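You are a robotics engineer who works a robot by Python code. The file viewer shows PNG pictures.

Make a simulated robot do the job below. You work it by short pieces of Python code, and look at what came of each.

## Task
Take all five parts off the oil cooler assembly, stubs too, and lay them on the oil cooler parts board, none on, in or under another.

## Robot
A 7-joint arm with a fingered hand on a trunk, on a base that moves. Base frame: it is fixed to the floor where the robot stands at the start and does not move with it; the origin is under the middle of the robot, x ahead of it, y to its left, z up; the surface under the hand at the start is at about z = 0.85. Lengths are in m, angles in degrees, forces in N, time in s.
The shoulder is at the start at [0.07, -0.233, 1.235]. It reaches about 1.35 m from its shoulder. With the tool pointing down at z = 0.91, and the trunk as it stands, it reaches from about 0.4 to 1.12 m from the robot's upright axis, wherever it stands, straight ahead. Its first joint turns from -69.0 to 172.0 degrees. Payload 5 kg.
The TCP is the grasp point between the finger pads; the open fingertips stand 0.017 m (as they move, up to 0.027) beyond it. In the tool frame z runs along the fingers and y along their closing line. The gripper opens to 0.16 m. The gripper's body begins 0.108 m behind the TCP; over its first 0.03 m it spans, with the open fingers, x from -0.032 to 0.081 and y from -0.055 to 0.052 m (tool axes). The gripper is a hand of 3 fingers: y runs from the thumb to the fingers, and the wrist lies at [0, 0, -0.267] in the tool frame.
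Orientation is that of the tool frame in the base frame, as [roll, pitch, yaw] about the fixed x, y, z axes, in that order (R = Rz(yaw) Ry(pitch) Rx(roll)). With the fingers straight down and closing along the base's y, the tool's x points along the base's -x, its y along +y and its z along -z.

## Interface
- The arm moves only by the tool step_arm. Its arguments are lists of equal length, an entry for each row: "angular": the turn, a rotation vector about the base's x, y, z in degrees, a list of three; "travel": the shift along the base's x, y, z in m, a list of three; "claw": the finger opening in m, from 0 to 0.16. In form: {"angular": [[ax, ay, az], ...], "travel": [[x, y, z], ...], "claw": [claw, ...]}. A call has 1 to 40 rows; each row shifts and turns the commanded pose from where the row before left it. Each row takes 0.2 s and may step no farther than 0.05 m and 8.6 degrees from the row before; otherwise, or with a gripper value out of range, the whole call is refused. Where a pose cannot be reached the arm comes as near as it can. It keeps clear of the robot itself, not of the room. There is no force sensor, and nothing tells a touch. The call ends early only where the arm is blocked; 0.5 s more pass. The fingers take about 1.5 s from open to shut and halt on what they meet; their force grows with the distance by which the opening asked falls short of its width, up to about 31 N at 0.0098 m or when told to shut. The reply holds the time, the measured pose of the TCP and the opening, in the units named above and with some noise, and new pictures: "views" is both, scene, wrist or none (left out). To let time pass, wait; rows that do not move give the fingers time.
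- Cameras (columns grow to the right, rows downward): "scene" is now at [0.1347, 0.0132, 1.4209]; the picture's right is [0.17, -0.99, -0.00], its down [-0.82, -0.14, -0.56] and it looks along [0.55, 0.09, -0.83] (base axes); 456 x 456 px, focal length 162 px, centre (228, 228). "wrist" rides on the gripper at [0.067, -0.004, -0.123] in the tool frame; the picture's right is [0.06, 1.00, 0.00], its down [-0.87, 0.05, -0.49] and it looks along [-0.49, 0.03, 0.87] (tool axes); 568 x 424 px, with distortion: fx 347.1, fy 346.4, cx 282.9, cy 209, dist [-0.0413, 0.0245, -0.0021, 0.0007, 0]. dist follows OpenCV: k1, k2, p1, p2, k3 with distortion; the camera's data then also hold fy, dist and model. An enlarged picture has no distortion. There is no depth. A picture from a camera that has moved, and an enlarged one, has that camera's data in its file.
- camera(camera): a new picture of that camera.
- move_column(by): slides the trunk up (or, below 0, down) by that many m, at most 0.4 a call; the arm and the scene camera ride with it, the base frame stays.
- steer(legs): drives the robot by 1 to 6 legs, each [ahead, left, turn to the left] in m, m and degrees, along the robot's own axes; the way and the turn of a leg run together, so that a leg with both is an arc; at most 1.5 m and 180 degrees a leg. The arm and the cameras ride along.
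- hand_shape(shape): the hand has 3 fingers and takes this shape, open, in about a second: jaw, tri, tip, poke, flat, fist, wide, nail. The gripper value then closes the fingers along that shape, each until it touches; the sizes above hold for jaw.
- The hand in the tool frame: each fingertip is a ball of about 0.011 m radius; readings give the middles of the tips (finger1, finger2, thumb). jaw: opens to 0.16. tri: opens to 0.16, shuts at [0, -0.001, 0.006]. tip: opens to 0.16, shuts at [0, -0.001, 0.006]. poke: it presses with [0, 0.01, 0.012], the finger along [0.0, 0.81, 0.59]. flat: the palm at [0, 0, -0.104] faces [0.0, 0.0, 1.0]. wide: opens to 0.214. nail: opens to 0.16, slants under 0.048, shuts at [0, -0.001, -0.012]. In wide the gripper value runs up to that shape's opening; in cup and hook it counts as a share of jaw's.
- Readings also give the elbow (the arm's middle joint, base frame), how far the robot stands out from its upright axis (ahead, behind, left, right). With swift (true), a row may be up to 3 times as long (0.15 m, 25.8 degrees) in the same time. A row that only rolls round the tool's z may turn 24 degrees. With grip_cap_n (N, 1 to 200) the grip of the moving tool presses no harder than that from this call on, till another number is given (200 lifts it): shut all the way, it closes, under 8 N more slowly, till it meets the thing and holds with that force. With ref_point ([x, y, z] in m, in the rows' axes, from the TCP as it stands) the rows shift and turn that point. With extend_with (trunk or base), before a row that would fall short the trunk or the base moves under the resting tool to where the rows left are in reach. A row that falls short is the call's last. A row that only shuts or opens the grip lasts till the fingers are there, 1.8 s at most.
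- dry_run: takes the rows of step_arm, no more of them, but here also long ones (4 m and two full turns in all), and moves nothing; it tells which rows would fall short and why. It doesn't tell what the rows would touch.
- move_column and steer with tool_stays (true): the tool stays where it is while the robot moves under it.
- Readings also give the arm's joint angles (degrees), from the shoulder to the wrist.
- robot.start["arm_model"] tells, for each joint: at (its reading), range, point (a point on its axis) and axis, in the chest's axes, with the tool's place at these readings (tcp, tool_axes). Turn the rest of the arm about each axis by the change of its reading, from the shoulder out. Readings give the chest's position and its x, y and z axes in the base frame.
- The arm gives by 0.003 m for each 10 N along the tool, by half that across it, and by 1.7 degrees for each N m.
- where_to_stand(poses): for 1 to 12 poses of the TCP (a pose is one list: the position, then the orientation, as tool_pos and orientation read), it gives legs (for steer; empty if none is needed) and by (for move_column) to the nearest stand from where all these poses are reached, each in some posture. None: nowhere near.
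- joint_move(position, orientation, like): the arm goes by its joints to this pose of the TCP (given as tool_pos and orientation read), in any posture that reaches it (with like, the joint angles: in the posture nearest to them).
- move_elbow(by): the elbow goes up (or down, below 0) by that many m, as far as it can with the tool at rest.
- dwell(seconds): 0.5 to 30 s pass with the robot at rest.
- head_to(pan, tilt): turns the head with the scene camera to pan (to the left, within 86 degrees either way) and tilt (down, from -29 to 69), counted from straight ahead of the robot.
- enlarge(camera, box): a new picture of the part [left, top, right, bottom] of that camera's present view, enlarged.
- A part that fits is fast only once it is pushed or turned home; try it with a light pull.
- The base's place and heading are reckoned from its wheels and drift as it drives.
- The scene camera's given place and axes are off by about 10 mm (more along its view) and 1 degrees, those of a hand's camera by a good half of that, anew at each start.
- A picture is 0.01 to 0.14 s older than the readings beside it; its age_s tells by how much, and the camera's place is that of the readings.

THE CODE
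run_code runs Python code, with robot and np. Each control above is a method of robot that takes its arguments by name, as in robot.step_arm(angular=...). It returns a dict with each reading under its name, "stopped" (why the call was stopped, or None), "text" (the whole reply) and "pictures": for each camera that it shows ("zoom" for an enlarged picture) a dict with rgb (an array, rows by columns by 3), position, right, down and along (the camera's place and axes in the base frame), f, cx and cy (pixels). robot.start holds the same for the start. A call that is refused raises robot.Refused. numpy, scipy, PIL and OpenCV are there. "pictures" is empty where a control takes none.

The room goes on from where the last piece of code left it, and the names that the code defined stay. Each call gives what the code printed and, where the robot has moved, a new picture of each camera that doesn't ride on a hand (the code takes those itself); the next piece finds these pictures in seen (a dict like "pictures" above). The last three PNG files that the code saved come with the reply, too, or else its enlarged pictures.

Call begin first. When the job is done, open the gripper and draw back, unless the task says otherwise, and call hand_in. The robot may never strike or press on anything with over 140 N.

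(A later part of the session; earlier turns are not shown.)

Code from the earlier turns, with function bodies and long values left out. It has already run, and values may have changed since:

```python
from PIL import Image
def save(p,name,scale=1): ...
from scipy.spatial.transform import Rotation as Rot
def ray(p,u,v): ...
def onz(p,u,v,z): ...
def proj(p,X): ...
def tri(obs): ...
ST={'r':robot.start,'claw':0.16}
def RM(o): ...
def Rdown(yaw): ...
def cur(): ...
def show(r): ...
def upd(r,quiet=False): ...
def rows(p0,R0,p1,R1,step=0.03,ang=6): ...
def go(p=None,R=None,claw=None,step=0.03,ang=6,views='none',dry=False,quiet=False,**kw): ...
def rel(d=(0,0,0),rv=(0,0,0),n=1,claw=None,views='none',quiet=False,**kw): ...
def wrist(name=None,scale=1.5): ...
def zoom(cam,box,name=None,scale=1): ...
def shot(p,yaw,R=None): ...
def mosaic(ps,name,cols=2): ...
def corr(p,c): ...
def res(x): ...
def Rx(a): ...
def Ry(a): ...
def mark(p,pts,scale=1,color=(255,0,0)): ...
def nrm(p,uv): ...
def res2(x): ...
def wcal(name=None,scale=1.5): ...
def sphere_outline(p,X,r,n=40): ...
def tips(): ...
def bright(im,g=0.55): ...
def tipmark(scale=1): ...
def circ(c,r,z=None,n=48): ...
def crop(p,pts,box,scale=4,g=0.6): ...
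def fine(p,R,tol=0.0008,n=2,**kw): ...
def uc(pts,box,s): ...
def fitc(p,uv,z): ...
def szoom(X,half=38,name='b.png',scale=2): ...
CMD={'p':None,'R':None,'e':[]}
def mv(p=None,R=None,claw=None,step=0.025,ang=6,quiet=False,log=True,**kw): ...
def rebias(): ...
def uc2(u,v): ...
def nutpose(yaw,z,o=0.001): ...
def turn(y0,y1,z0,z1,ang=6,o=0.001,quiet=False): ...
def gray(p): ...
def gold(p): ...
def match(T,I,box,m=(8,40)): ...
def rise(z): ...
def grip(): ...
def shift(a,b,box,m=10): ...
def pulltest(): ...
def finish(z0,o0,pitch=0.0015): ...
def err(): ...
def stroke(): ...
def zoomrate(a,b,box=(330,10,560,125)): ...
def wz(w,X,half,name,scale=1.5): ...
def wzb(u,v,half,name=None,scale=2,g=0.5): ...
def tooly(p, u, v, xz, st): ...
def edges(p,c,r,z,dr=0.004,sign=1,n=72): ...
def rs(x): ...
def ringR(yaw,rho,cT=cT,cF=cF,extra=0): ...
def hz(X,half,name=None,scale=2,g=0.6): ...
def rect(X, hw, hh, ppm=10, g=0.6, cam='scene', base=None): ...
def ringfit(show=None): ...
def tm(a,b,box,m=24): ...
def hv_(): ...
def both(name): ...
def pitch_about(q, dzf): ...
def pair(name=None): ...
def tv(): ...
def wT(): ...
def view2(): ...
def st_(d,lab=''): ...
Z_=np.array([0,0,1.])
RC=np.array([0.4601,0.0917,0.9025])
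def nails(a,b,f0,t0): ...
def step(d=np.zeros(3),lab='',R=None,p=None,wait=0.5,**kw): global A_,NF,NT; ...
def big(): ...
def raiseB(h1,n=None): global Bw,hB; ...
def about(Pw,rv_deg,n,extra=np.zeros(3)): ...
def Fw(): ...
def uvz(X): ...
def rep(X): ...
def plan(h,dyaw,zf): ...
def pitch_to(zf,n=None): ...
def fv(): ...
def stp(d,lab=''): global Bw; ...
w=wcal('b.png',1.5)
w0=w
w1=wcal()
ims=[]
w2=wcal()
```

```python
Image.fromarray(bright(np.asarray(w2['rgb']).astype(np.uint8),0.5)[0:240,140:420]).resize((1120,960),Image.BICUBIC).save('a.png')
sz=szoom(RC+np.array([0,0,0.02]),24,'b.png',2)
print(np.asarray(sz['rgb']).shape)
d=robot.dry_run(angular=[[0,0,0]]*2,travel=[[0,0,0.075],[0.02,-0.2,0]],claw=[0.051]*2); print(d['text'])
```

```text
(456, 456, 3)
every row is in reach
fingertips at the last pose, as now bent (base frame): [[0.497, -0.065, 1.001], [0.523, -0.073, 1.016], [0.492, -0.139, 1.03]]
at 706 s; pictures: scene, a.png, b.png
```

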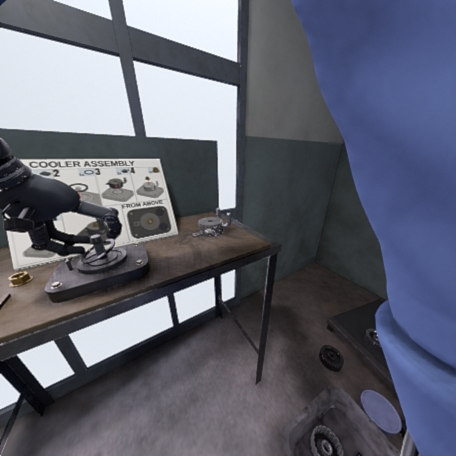

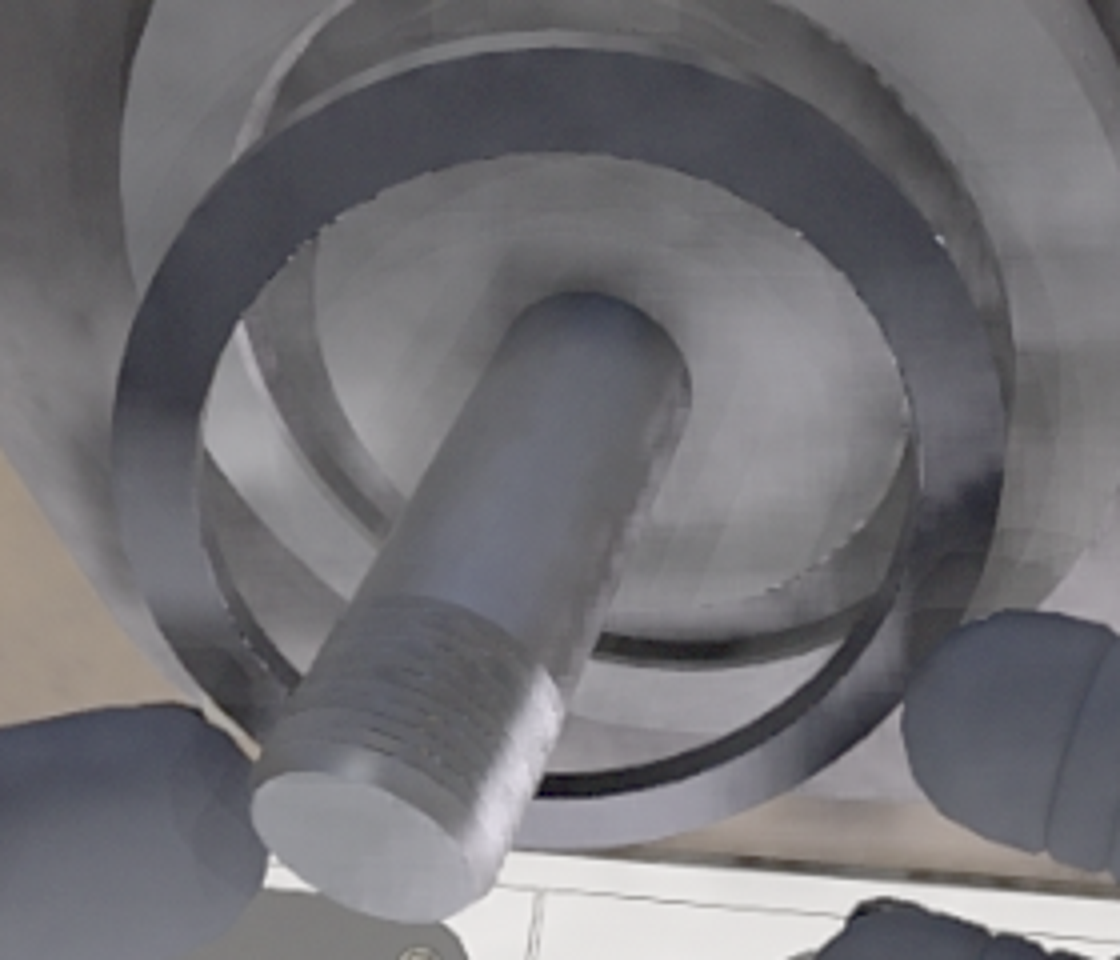

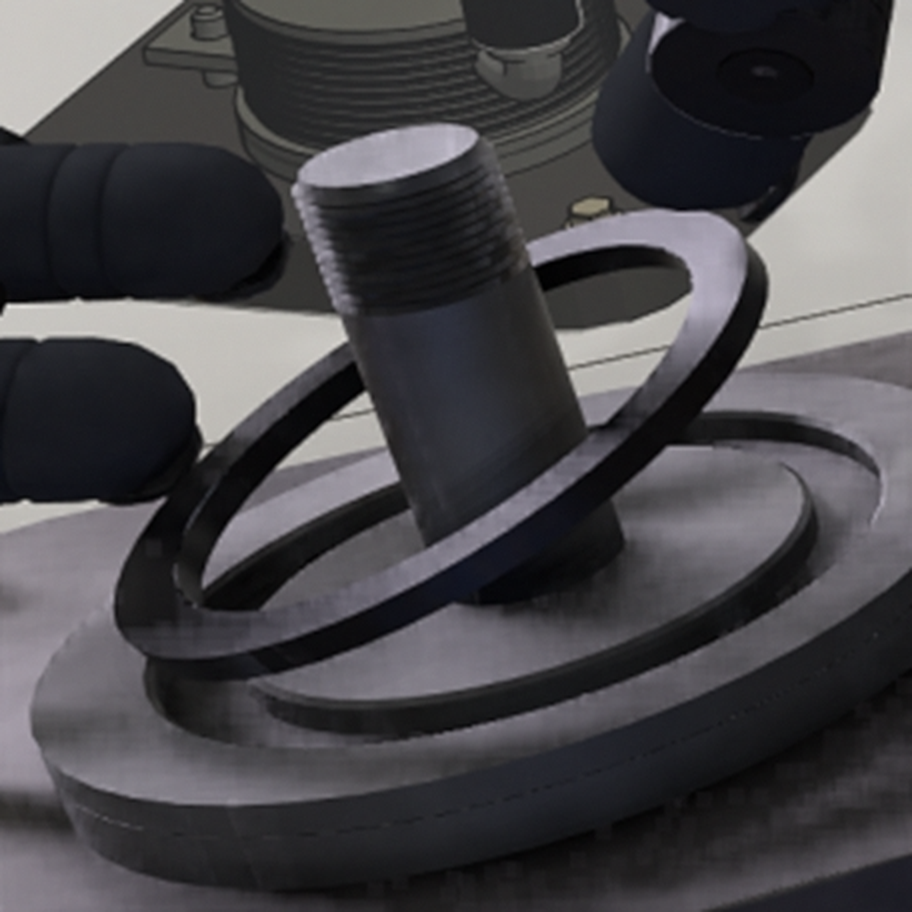

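```python
from scipy.optimize import least_squares
wi=np.array([(560,152),(400,187),(300,255),(215,380),(200,480),(700,175),(800,235),(880,335),(920,450),(900,590),(850,680),(760,750),(650,790),(560,800)])/4+[140-0.375,-0.375]
wo=np.array([(112,450),(130,580),(200,700),(620,848),(750,810),(850,745),(960,620),(1003,470)])/4+[140-0.375,-0.375]
so=np.array([(660,210),(720,218),(747,255),(735,310),(680,395),(600,465),(500,540),(400,595),(300,635),(200,660),(140,650),(115,610),(135,540),(200,460),(280,390),(340,347)])/2
si=np.array([(640,245),(685,258),(690,300),(650,375),(610,420),(420,550),(320,595),(230,613),(185,600),(175,570)])/2
def c3(c,n,r,N=720):
    n=n/np.linalg.norm(n); a=np.cross(n,[0,1,0.]); a/=np.linalg.norm(a); b=np.cross(n,a); t=np.linspace(0,2*np.pi,N,endpoint=False)
    return c+r*(np.outer(np.cos(t),a)+np.outer(np.sin(t),b))
def dd(p,P,pts):
    uv=proj(p,P); out=[]
    for q in pts:
        i=np.argmin(((uv-q)**2).sum(1)); t=uv[(i+1)%len(uv)]-uv[i-1]; t/=np.linalg.norm(t); out.append(t[0]*(q-uv[i])[1]-t[1]*(q-uv[i])[0])
    return np.array(out)
def res(x):
    n=np.array([x[3],x[4],1.]); c=x[:3]; c2=c+x[7:10]
    return np.r_[dd(w2,c3(c,n,x[5]),wi),dd(w2,c3(c,n,x[6]),wo),dd(sz,c3(c2,n,x[5]),si)/1.5,dd(sz,c3(c2,n,x[6]),so)/1.5,(x[6]-0.0385)*3000,x[7:10]*100]
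s=least_squares(res,[0.46,0.092,0.925,-0.2,0.35,0.031,0.0385,0,0,0],x_scale=[1e-3]*3+[.01]*2+[1e-3]*5)
x=s.x; nW=np.array([x[3],x[4],1.]); nW/=np.linalg.norm(nW); cW=x[:3]
print(x,np.round(s.fun,1),nW,np.degrees(np.arccos(nW[2])))
pm,Rm=CMD['p'],CMD['R']
cTool=Rm.inv().apply(cW-pm); nTool=Rm.inv().apply(nW); print(cTool,nTool,c3(cW,nW,0.0385)[:,2].min())
```

```text
[ 0.4589  0.097   0.9275 -0.1451  0.3654  0.0315  0.0385 -0.0002 -0.0046
  0.0022] [ 0.5 -0.  -0.7 -0.5 -1.1  1.   0.1 -0.9  0.   0.3  1.6  0.6 -0.4 -0.5
 -0.2  1.2  1.4  0.1 -0.5 -1.6 -0.4 -0.2  0.   0.9 -0.8 -0.4  0.1 -1.2
 -0.6  0.1  0.7  0.  -0.2 -0.3 -0.4  0.   1.7  0.3  0.8  0.2 -0.6  0.3
 -0.2 -0.6  0.5  0.3 -0.1 -0.4  0.1 -0.  -0.5  0.2] [-0.135   0.34    0.9307] 21.460623190321638
[ 0.027  -0.0006 -0.001 ] [-0.2289  0.0315 -0.9729] 0.9134148313501983
at 706 s; pictures: none, as the robot has not moved
```

```python
ims=[]
def ringW(): return CMD['p']+CMD['R'].apply(cTool), CMD['R'].apply(nTool)
r=mv(CMD['p']+np.array([0,-0.001,0.03]),step=0.003,log=False)
ims.append(rect(RC+np.array([0,0,0.06]),0.09,0.06,5)); w3=wcal()
mosaic(ims,'a.png',1); save({'rgb':bright(np.asarray(w3['rgb']).astype(np.uint8),0.55)},'b.png',1.5)
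```

```text
t 708.1 cmd [0.4839 0.0934 0.9677] err mm [-0.1 -0.7 -1.5] deg [-0.21 -0.16 -0.14] open 0.054 q [157.9, -4.0, -117.3, 104.1, -74.3, 41.1, 100.8]
at 708 s; pictures: scene, a.png, b.png
```

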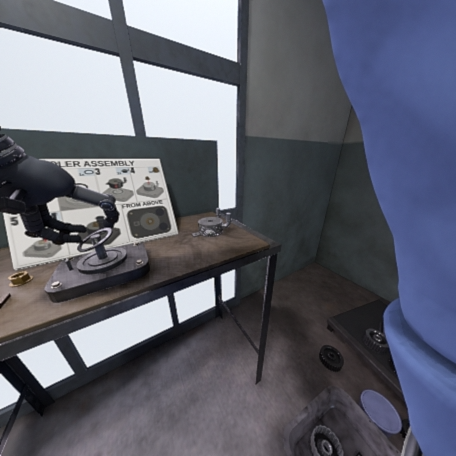

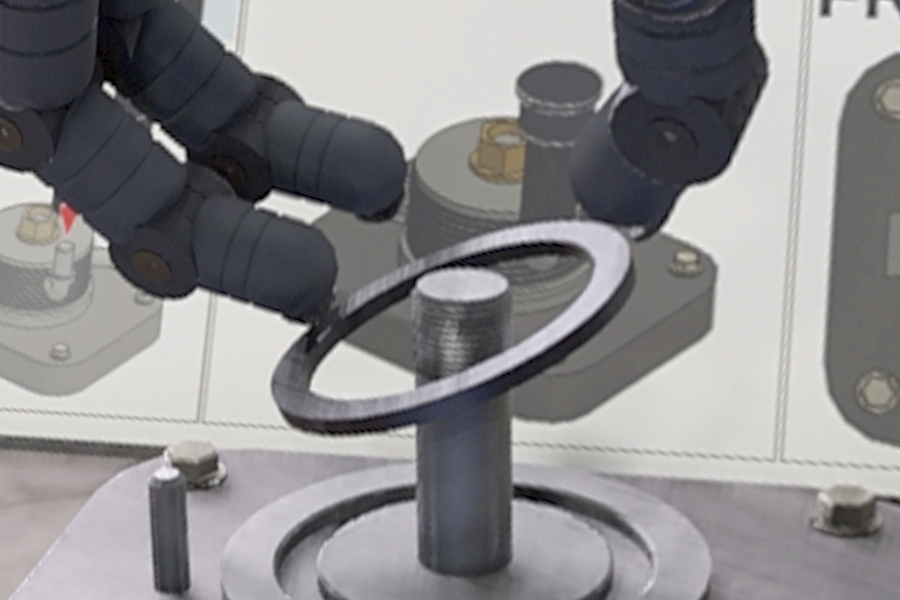

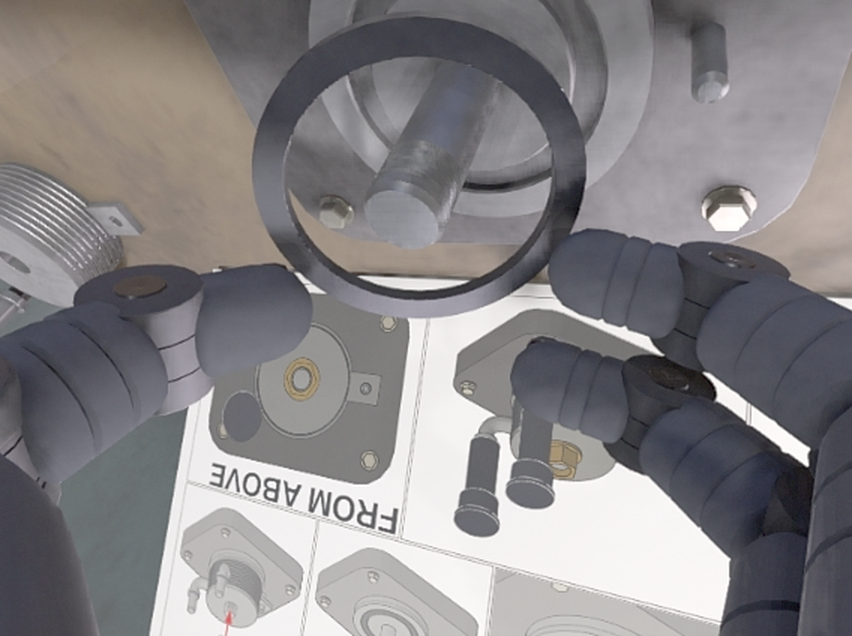

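```python
r=mv(CMD['p']+np.array([0,0,0.036]),step=0.004,log=False)
ims=[rect(RC+np.array([0,0,0.08]),0.09,0.06,5)]
mosaic(ims,'a.png',1)
c,n=ringW(); print(c,n)
ax=np.cross(n,Z_); Q=Rot.from_rotvec(ax/np.linalg.norm(ax)*np.arccos(n[2])); RL=Q*CMD['R']; print(RL.as_euler('xyz',degrees=True))
DEST=np.array([0.475,-0.112,0.866])
pD=DEST-RL.apply(cTool); print(pD)
p1=np.array([0.475,-0.112,0.99])-RL.apply(cTool)
d=robot.dry_run(angular=[list(map(float,Q.as_rotvec(degrees=True))),[0,0,0]],travel=[list(map(float,p1-CMD['p'])),list(map(float,pD-p1))],claw=[0.051]*2); print(d['text'])
save(rect(np.array([0.48,-0.11,0.87]),0.2,0.1,2.5),'b.png',1)
```

```text
t 710.4 cmd [0.4839 0.0934 1.0037] err mm [-0.2  1.4 -2.3] deg [-0.12 -0.17 -0.1 ] open 0.054 q [159.9, -4.1, -117.7, 100.9, -76.4, 43.7, 96.3]
[0.4589 0.096  0.9935] [-0.135   0.34    0.9307]
[178.1433  13.2315 167.1105]
[ 0.501  -0.1173  0.8712]
every row is in reach
fingertips at the last pose, as now bent (base frame): [[0.494, -0.076, 0.875], [0.521, -0.088, 0.883], [0.491, -0.155, 0.877]]
at 710 s; pictures: scene, a.png, b.png
```

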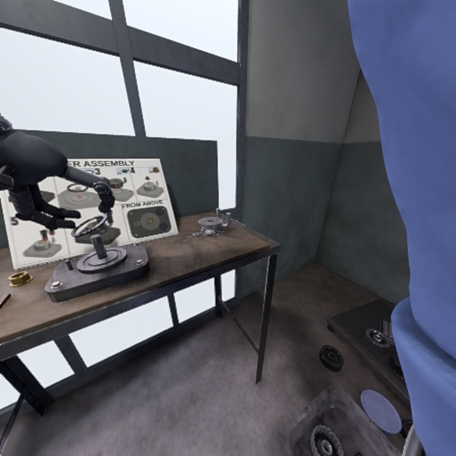

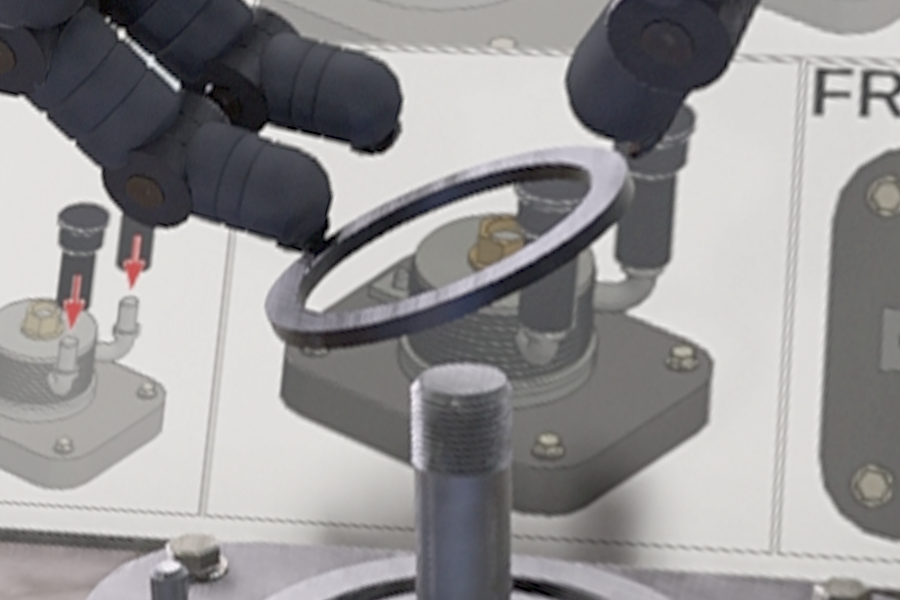

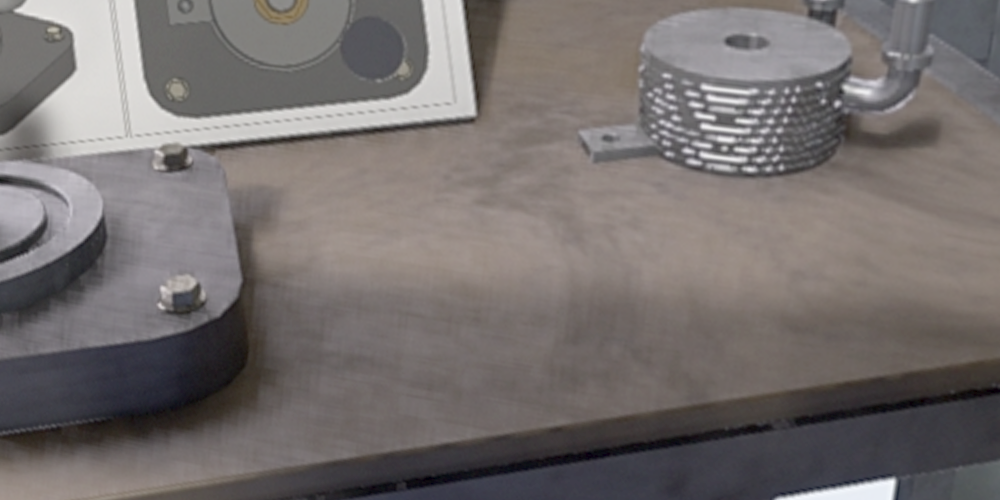

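```python
p1=np.array([0.475,-0.10,0.99])-RL.apply(cTool)
r=mv(p1,RL,step=0.008,ang=1.2,log=False)
r=mv(pD+np.array([0,0,0.03]),step=0.008,log=False)
upd(robot.dwell(seconds=0.5),True)
save(rect(DEST+np.array([0,0,0.025]),0.11,0.06,5),'a.png',1)
w4=wcal(); save({'rgb':bright(np.asarray(w4['rgb']).astype(np.uint8),0.55)},'b.png',1.5)
```

```text
t 716.0 cmd [ 0.501  -0.1053  0.9952] err mm [0.7 2.3 0.8] deg [-0.26 -0.01 -0.17] open 0.054 q [157.6, 25.4, -121.9, 112.2, -69.1, 42.0, 92.9]
t 719.0 cmd [ 0.501  -0.1173  0.9012] err mm [1.4 2.3 0.1] deg [-0.26 -0.01 -0.17] open 0.054 q [149.9, 29.4, -119.0, 119.7, -68.7, 32.2, 98.3]
at 719 s; pictures: scene, a.png, b.png
```

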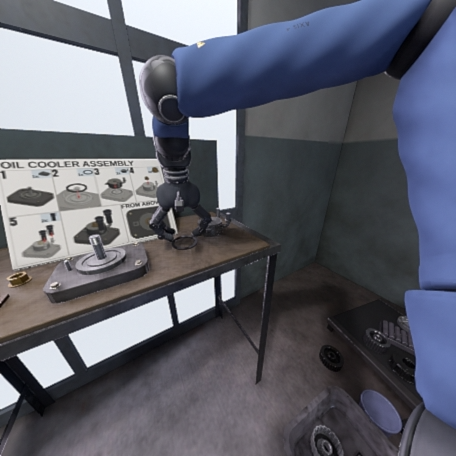

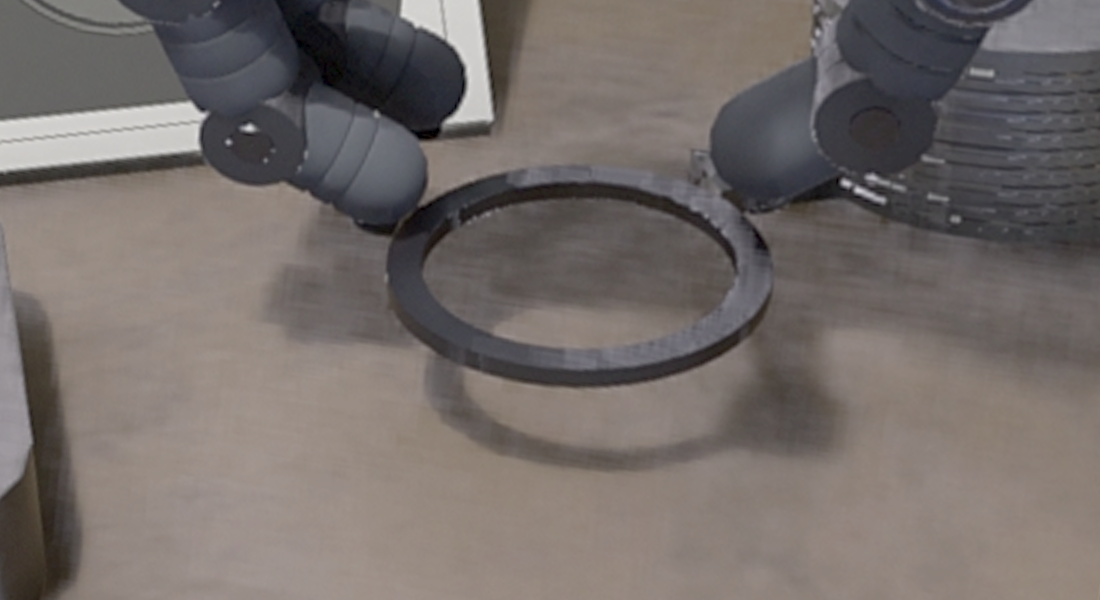

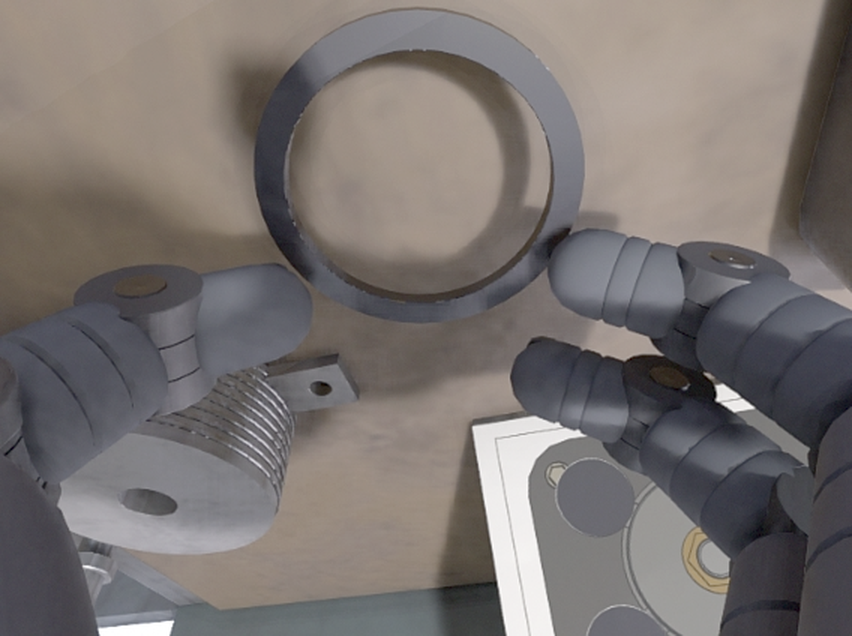

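```python
ims=[];ws=[]
def lk():
    r=upd(robot.dwell(seconds=0.5),True); print(r['tool_pos'],r['opening'],r['fingertips'])
    ims.append(rect(DEST+np.array([0,0,0.008]),0.07,0.03,8)); ws.append({'rgb':bright(np.asarray(wrist()['rgb']).astype(np.uint8),0.6)})
mv(pD+np.array([0,0,0.008]),step=0.005,log=False,quiet=True); lk()
mv(pD+np.array([0,0,0.004]),step=0.002,log=False,quiet=True); lk()
mosaic(ims,'a.png',1); mosaic(ws,'b.png',2)
```

```text
[0.5005, -0.1157, 0.8789] 0.054 [[0.015, 0.0384, -0.0074], [-0.0148, 0.0341, -0.0087], [0.0, -0.0398, -0.0083]]
[0.5008, -0.1163, 0.8756] 0.054 [[0.015, 0.0384, -0.0074], [-0.0148, 0.0341, -0.0087], [0.0, -0.0398, -0.0083]]
at 723 s; pictures: scene, a.png, b.png
```

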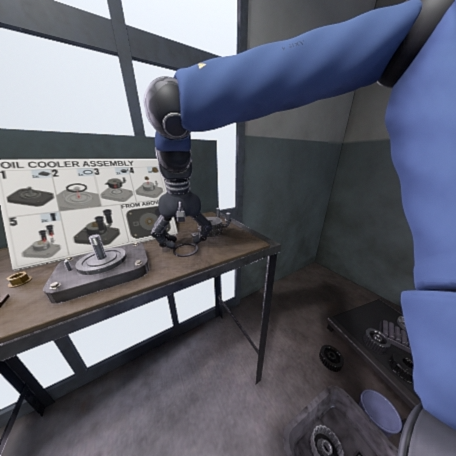

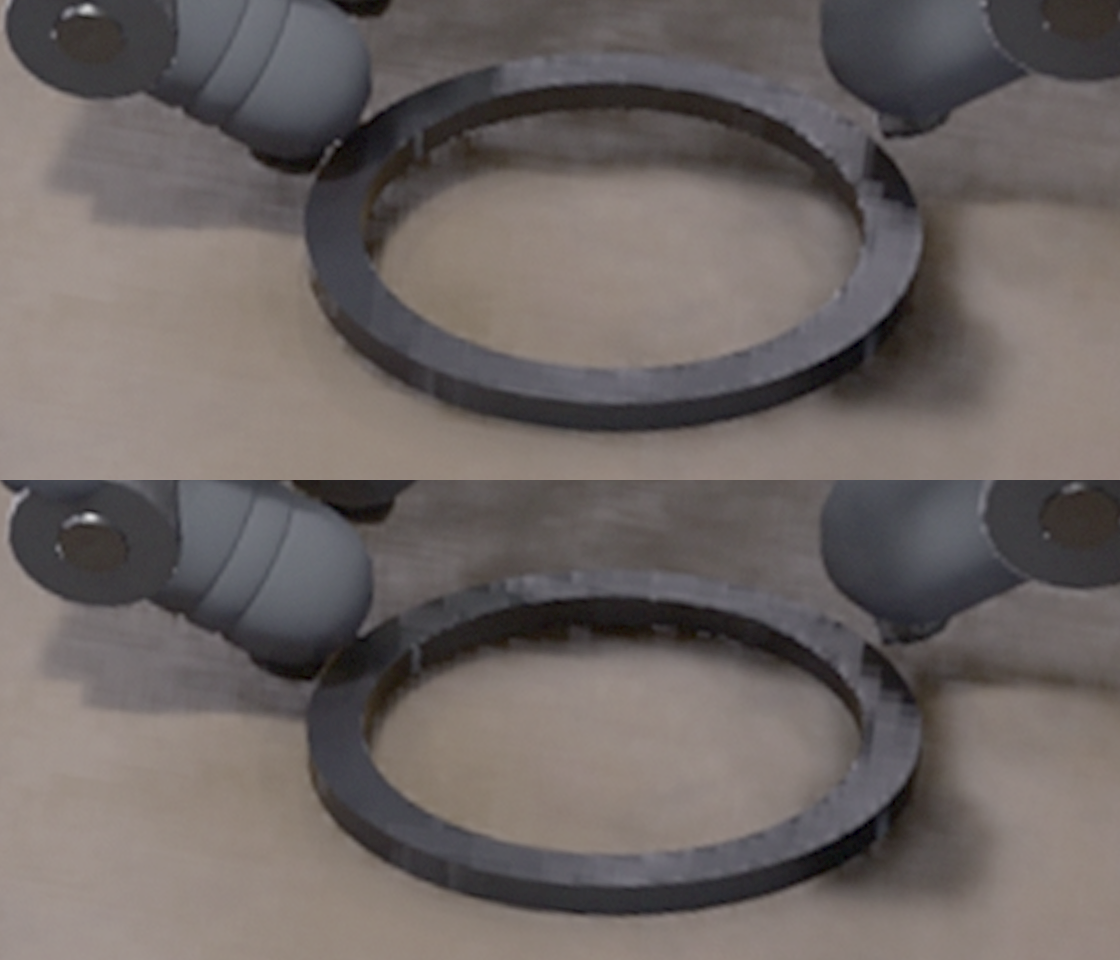

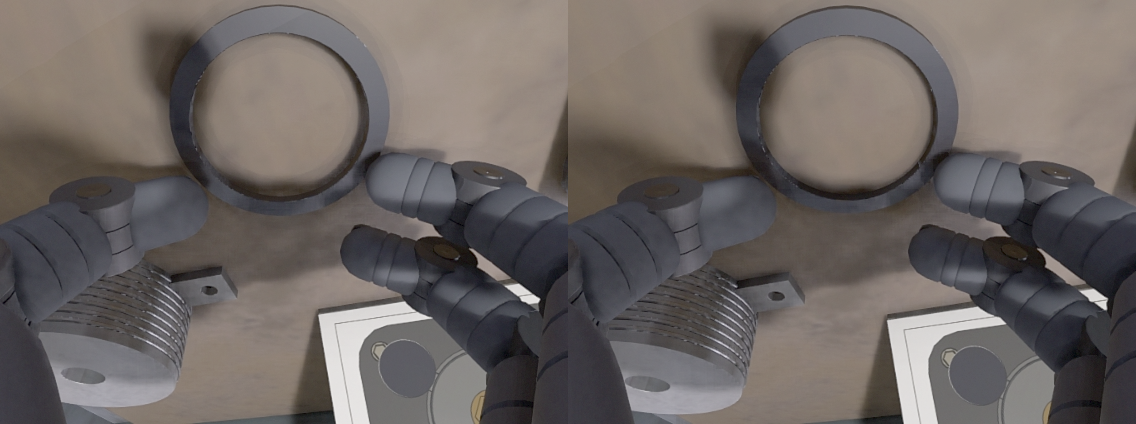

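```python
ims=[];ws=[]
mv(pD+np.array([0,0,0.0025]),step=0.001,log=False,quiet=True); lk()
r=robot.step_arm(angular=[[0,0,0]]*3,travel=[[0,0,0],[0,0,0.001],[0,0,0.001]],claw=[0.059]*3,views='none',grip_cap_n=200); upd(r,True); ST['claw']=0.059; CMD['p']=CMD['p']+np.array([0,0,0.002]); lk()
mosaic(ims,'a.png',1); mosaic(ws,'b.png',2)
```

```text
[0.5012, -0.1159, 0.8734] 0.054 [[0.015, 0.0384, -0.0074], [-0.0148, 0.0341, -0.0087], [0.0, -0.0398, -0.0083]]
[0.5022, -0.1157, 0.8758] 0.0589 [[0.0156, 0.0404, -0.004], [-0.0148, 0.0407, -0.0034], [-0.0002, -0.0422, -0.0049]]
at 726 s; pictures: scene, a.png, b.png
```

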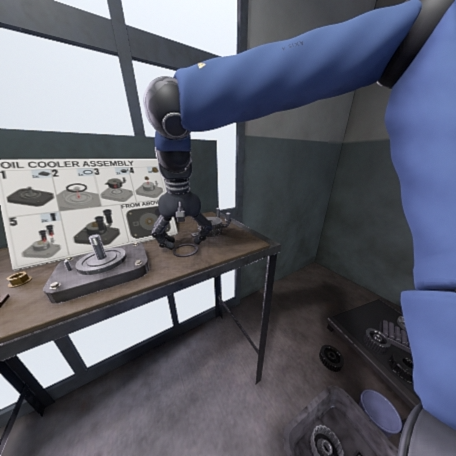

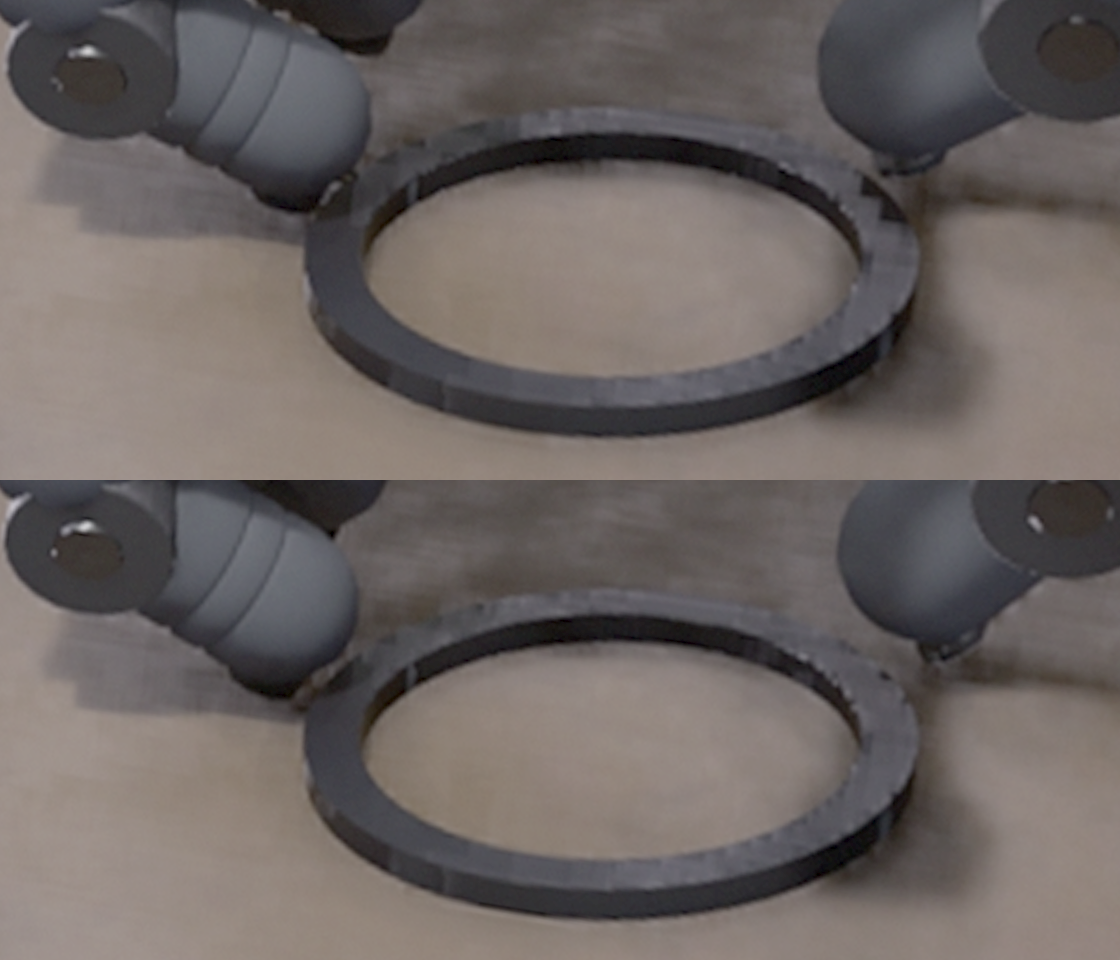

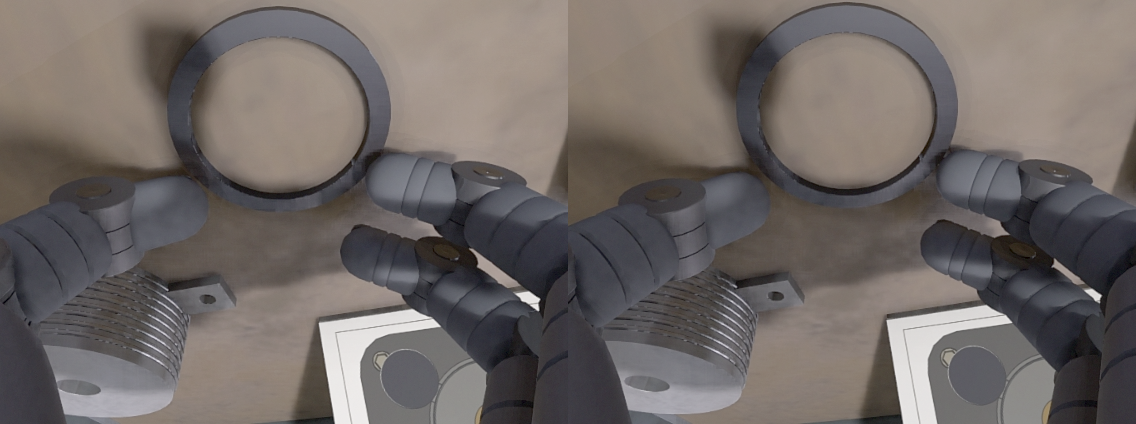

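```python
mv(CMD['p']+np.array([0,0,0.012]),step=0.003,log=False,quiet=True)
mv(CMD['p']+np.array([-0.02,0,0.10]),step=0.02,log=False)
w5=wcal(); save({'rgb':bright(np.asarray(w5['rgb']).astype(np.uint8),0.6)},'b.png',1.5)
r=robot.move_column(by=0.2); upd(r,True); CMD['p'],CMD['R']=cur(); print(r['text'])
r=robot.head_to(pan=5,tilt=38); upd(r,True)
save(rect(np.array([0.5,0.08,0.87]),0.52,0.25,1.2),'a.png',1)
```

```text
t 729.0 cmd [ 0.481  -0.1173  0.9877] err mm [ 0.9  1.  -0.9] deg [-0.16 -0.03 -0.15] open 0.0589 q [156.0, 28.7, -117.9, 115.2, -72.8, 40.4, 93.5]
clock: 732.0
tool_pos: [0.4825, -0.1167, 1.1871]
orientation: [178.4, 13.3, 167.0]
opening: 0.0589
shape: nail
fingertips: [[0.0156, 0.0404, -0.004], [-0.0148, 0.0407, -0.0034], [-0.0002, -0.0422, -0.0049]]
joint angles: [156.3, 28.6, -118.1, 115.2, -72.6, 40.6, 93.6]
elbow: [0.1533, -0.4726, 1.5445]
trunk travel left (down, up): [-0.476, 0.464]
robot x, y, heading: [-0.1404, -0.0003, -0.1]
stands out: [0.661, 0.28, 0.28, 0.57]
chest position: [-0.136, -0.0053, 1.0849]
chest axes: [[1.0, -0.0005, -0.0032], [0.0005, 1.0, 0.0033], [0.0032, -0.0033, 1.0]]
head pan, tilt: [-25.1, 22.0]
at 733 s; pictures: scene, b.png, a.png
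```

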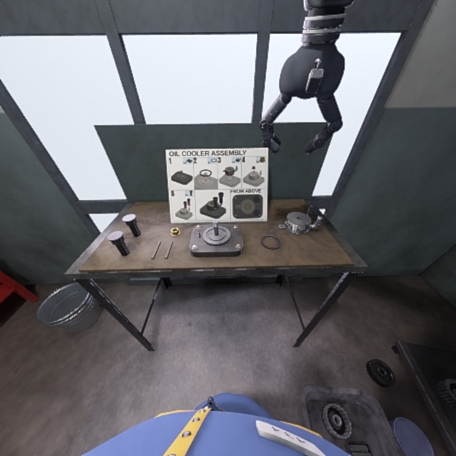

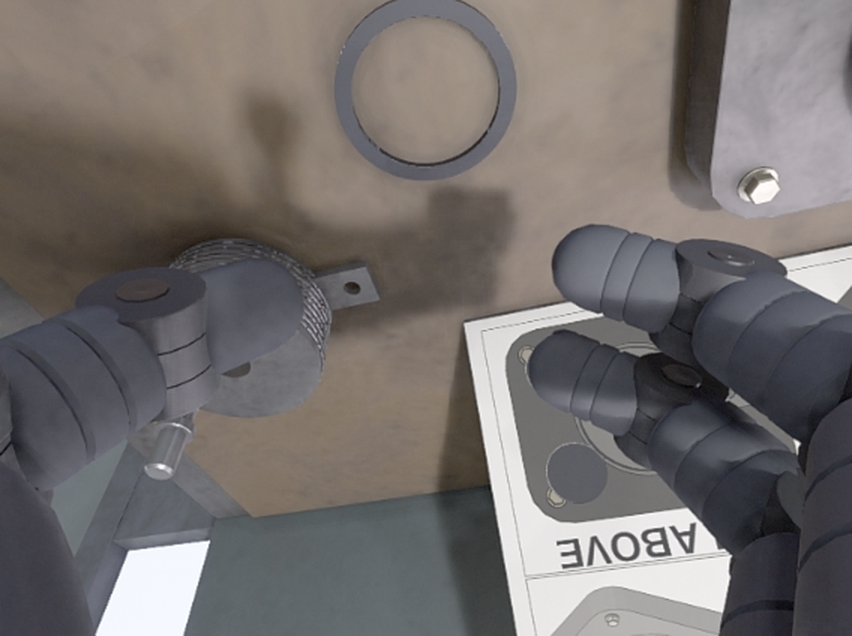

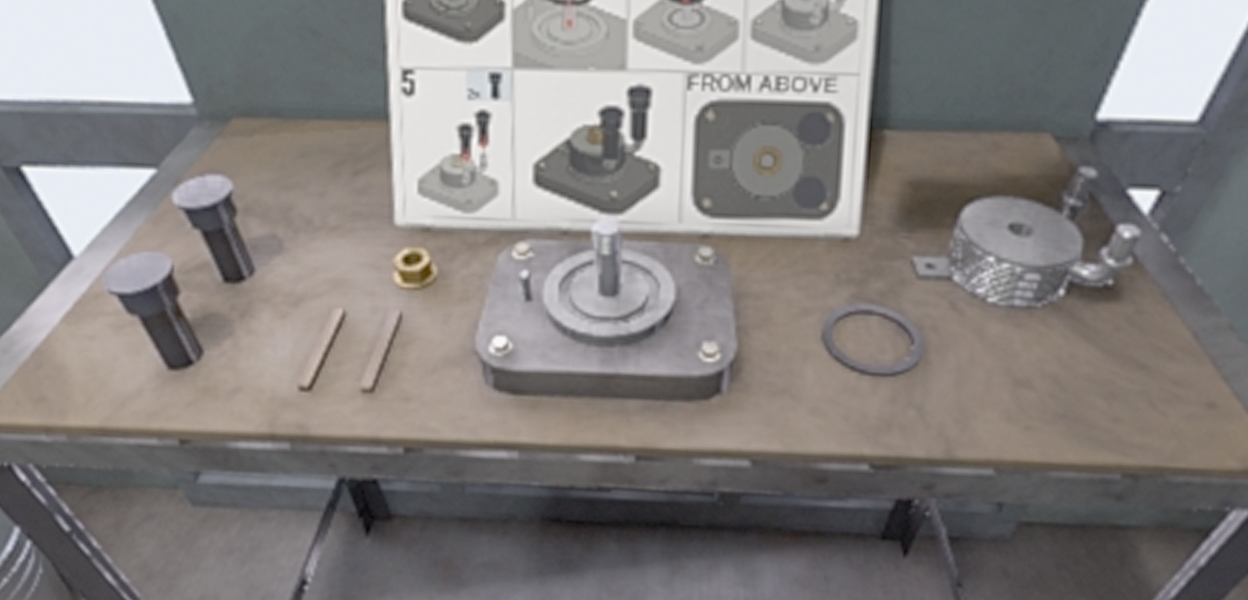

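```python
r=robot.hand_shape(shape='jaw'); upd(r,True); ST['claw']=0.16; CMD['p'],CMD['R']=cur()
d=robot.dry_run(angular=[[0,0,0]],travel=[[-0.12,-0.08,0.0]],claw=[0.16]); print(d['text'])
if 'every row is in reach' in d['text']:
    mv(CMD['p']+np.array([-0.12,-0.08,0.0]),claw=0.16,step=0.025,log=False)
upd(robot.dwell(seconds=3),True)
a=rect(np.array([0.44,0.35,0.89]),0.16,0.09,3.5); b=rect(np.array([0.53,-0.19,0.88]),0.16,0.09,3.5)
mosaic([a,b],'a.png',1)
save(rect(np.array([0.66,0.10,1.0]),0.25,0.17,2.2),'b.png',1)
save(rect(RC,0.14,0.09,4),'c.png',1)
print(ST['r']['text'])
```

```text
every row is in reach
fingertips at the last pose, as now bent (base frame): [[0.368, -0.109, 1.18], [0.396, -0.116, 1.186], [0.343, -0.284, 1.18]]
t 735.9 cmd [ 0.3622 -0.1964  1.1874] err mm [-0.9  0.7 -0.9] deg [ 0.14 -0.24 -0.15] open 0.16 q [165.2, 40.2, -116.0, 129.5, -76.1, 45.0, 96.1]
clock: 738.9
tool_pos: [0.3618, -0.1957, 1.1864]
orientation: [178.4, 13.3, 166.8]
opening: 0.16
shape: jaw
fingertips: [[0.0143, 0.0903, 0.0073], [-0.0153, 0.0911, 0.0064], [0.0009, -0.0917, 0.0046]]
joint angles: [165.2, 40.1, -116.1, 129.4, -76.3, 45.2, 96.0]
elbow: [0.0633, -0.5712, 1.5187]
trunk travel left (down, up): [-0.476, 0.464]
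robot x, y, heading: [-0.1404, -0.0003, -0.1]
stands out: [0.551, 0.28, 0.28, 0.669]
chest position: [-0.1369, -0.0048, 1.0861]
chest axes: [[1.0, -0.0005, -0.0023], [0.0005, 1.0, 0.0039], [0.0023, -0.0039, 1.0]]
head pan, tilt: [4.9, 38.0]
at 739 s; pictures: scene, a.png, b.png, c.png
```

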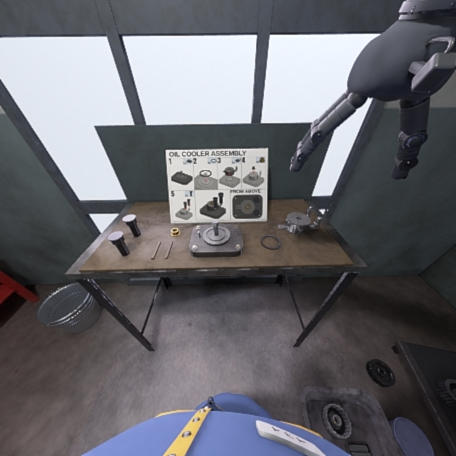

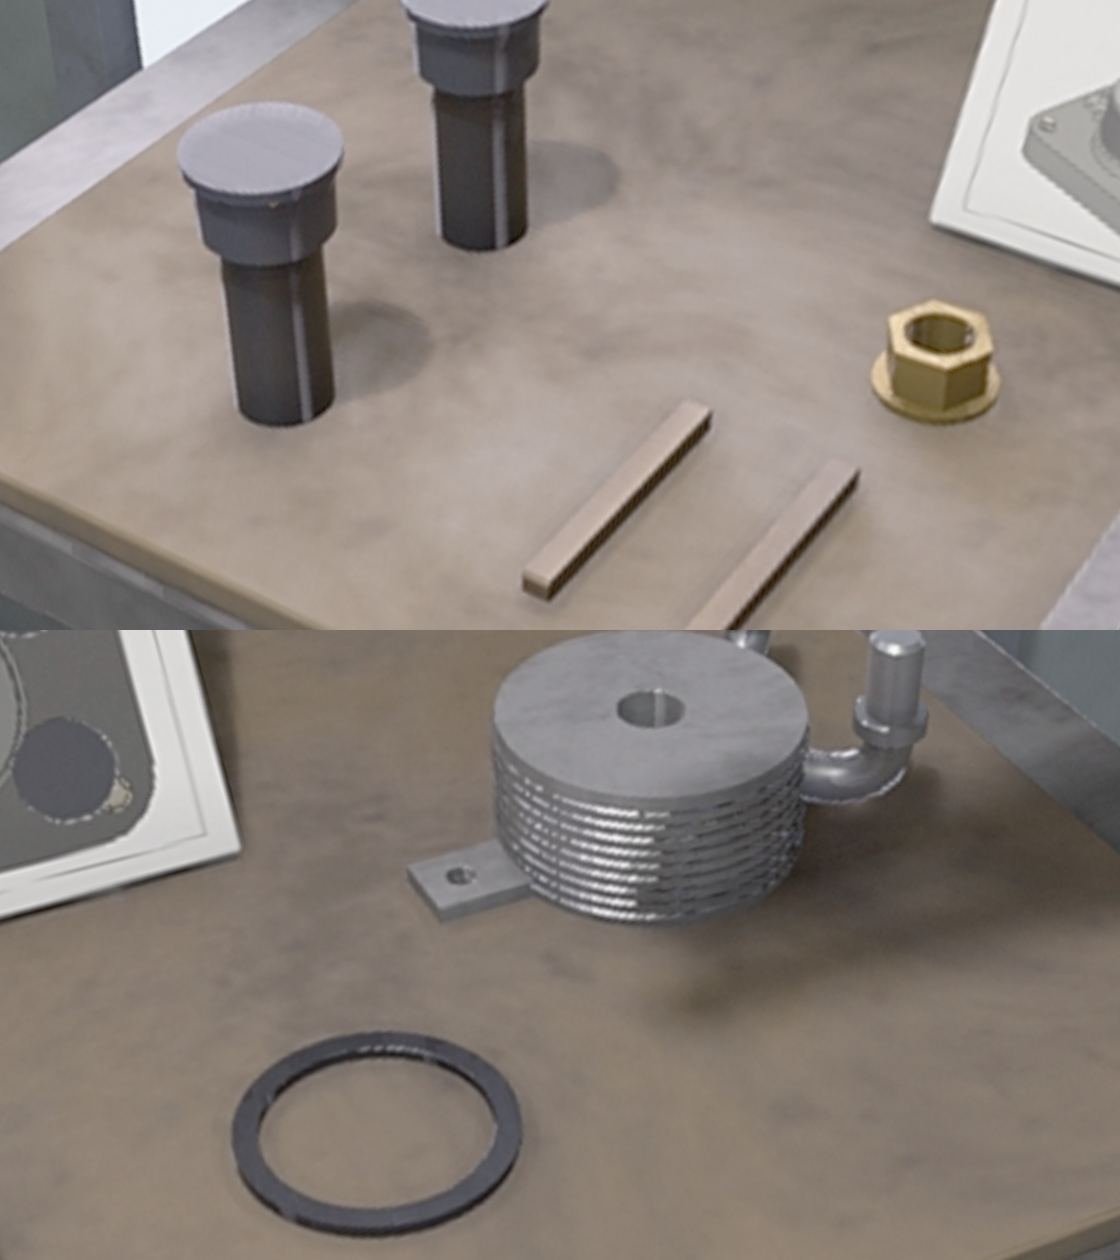

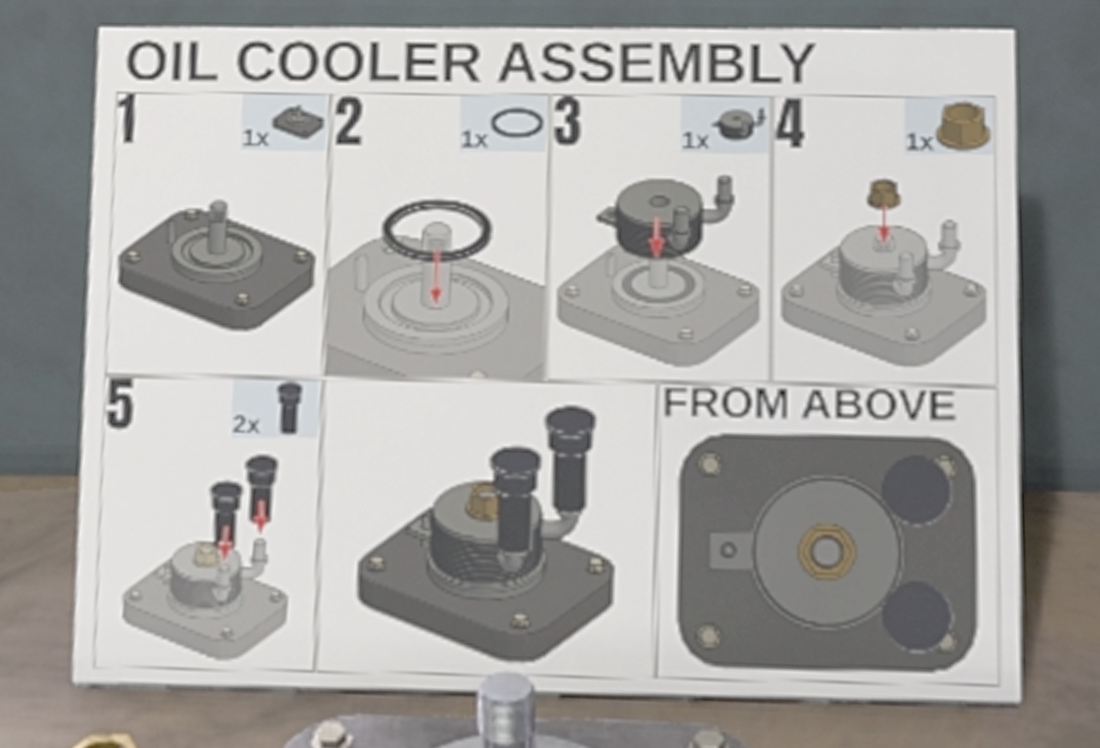

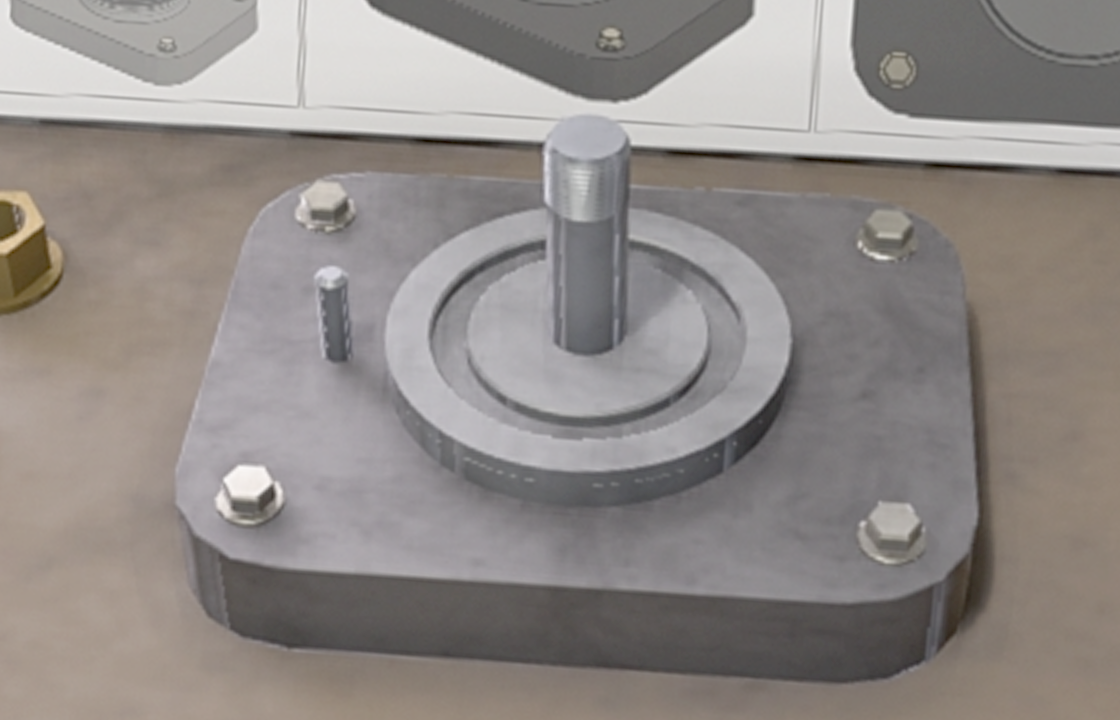

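Request:
hand_in()

```text
Handed in.
```

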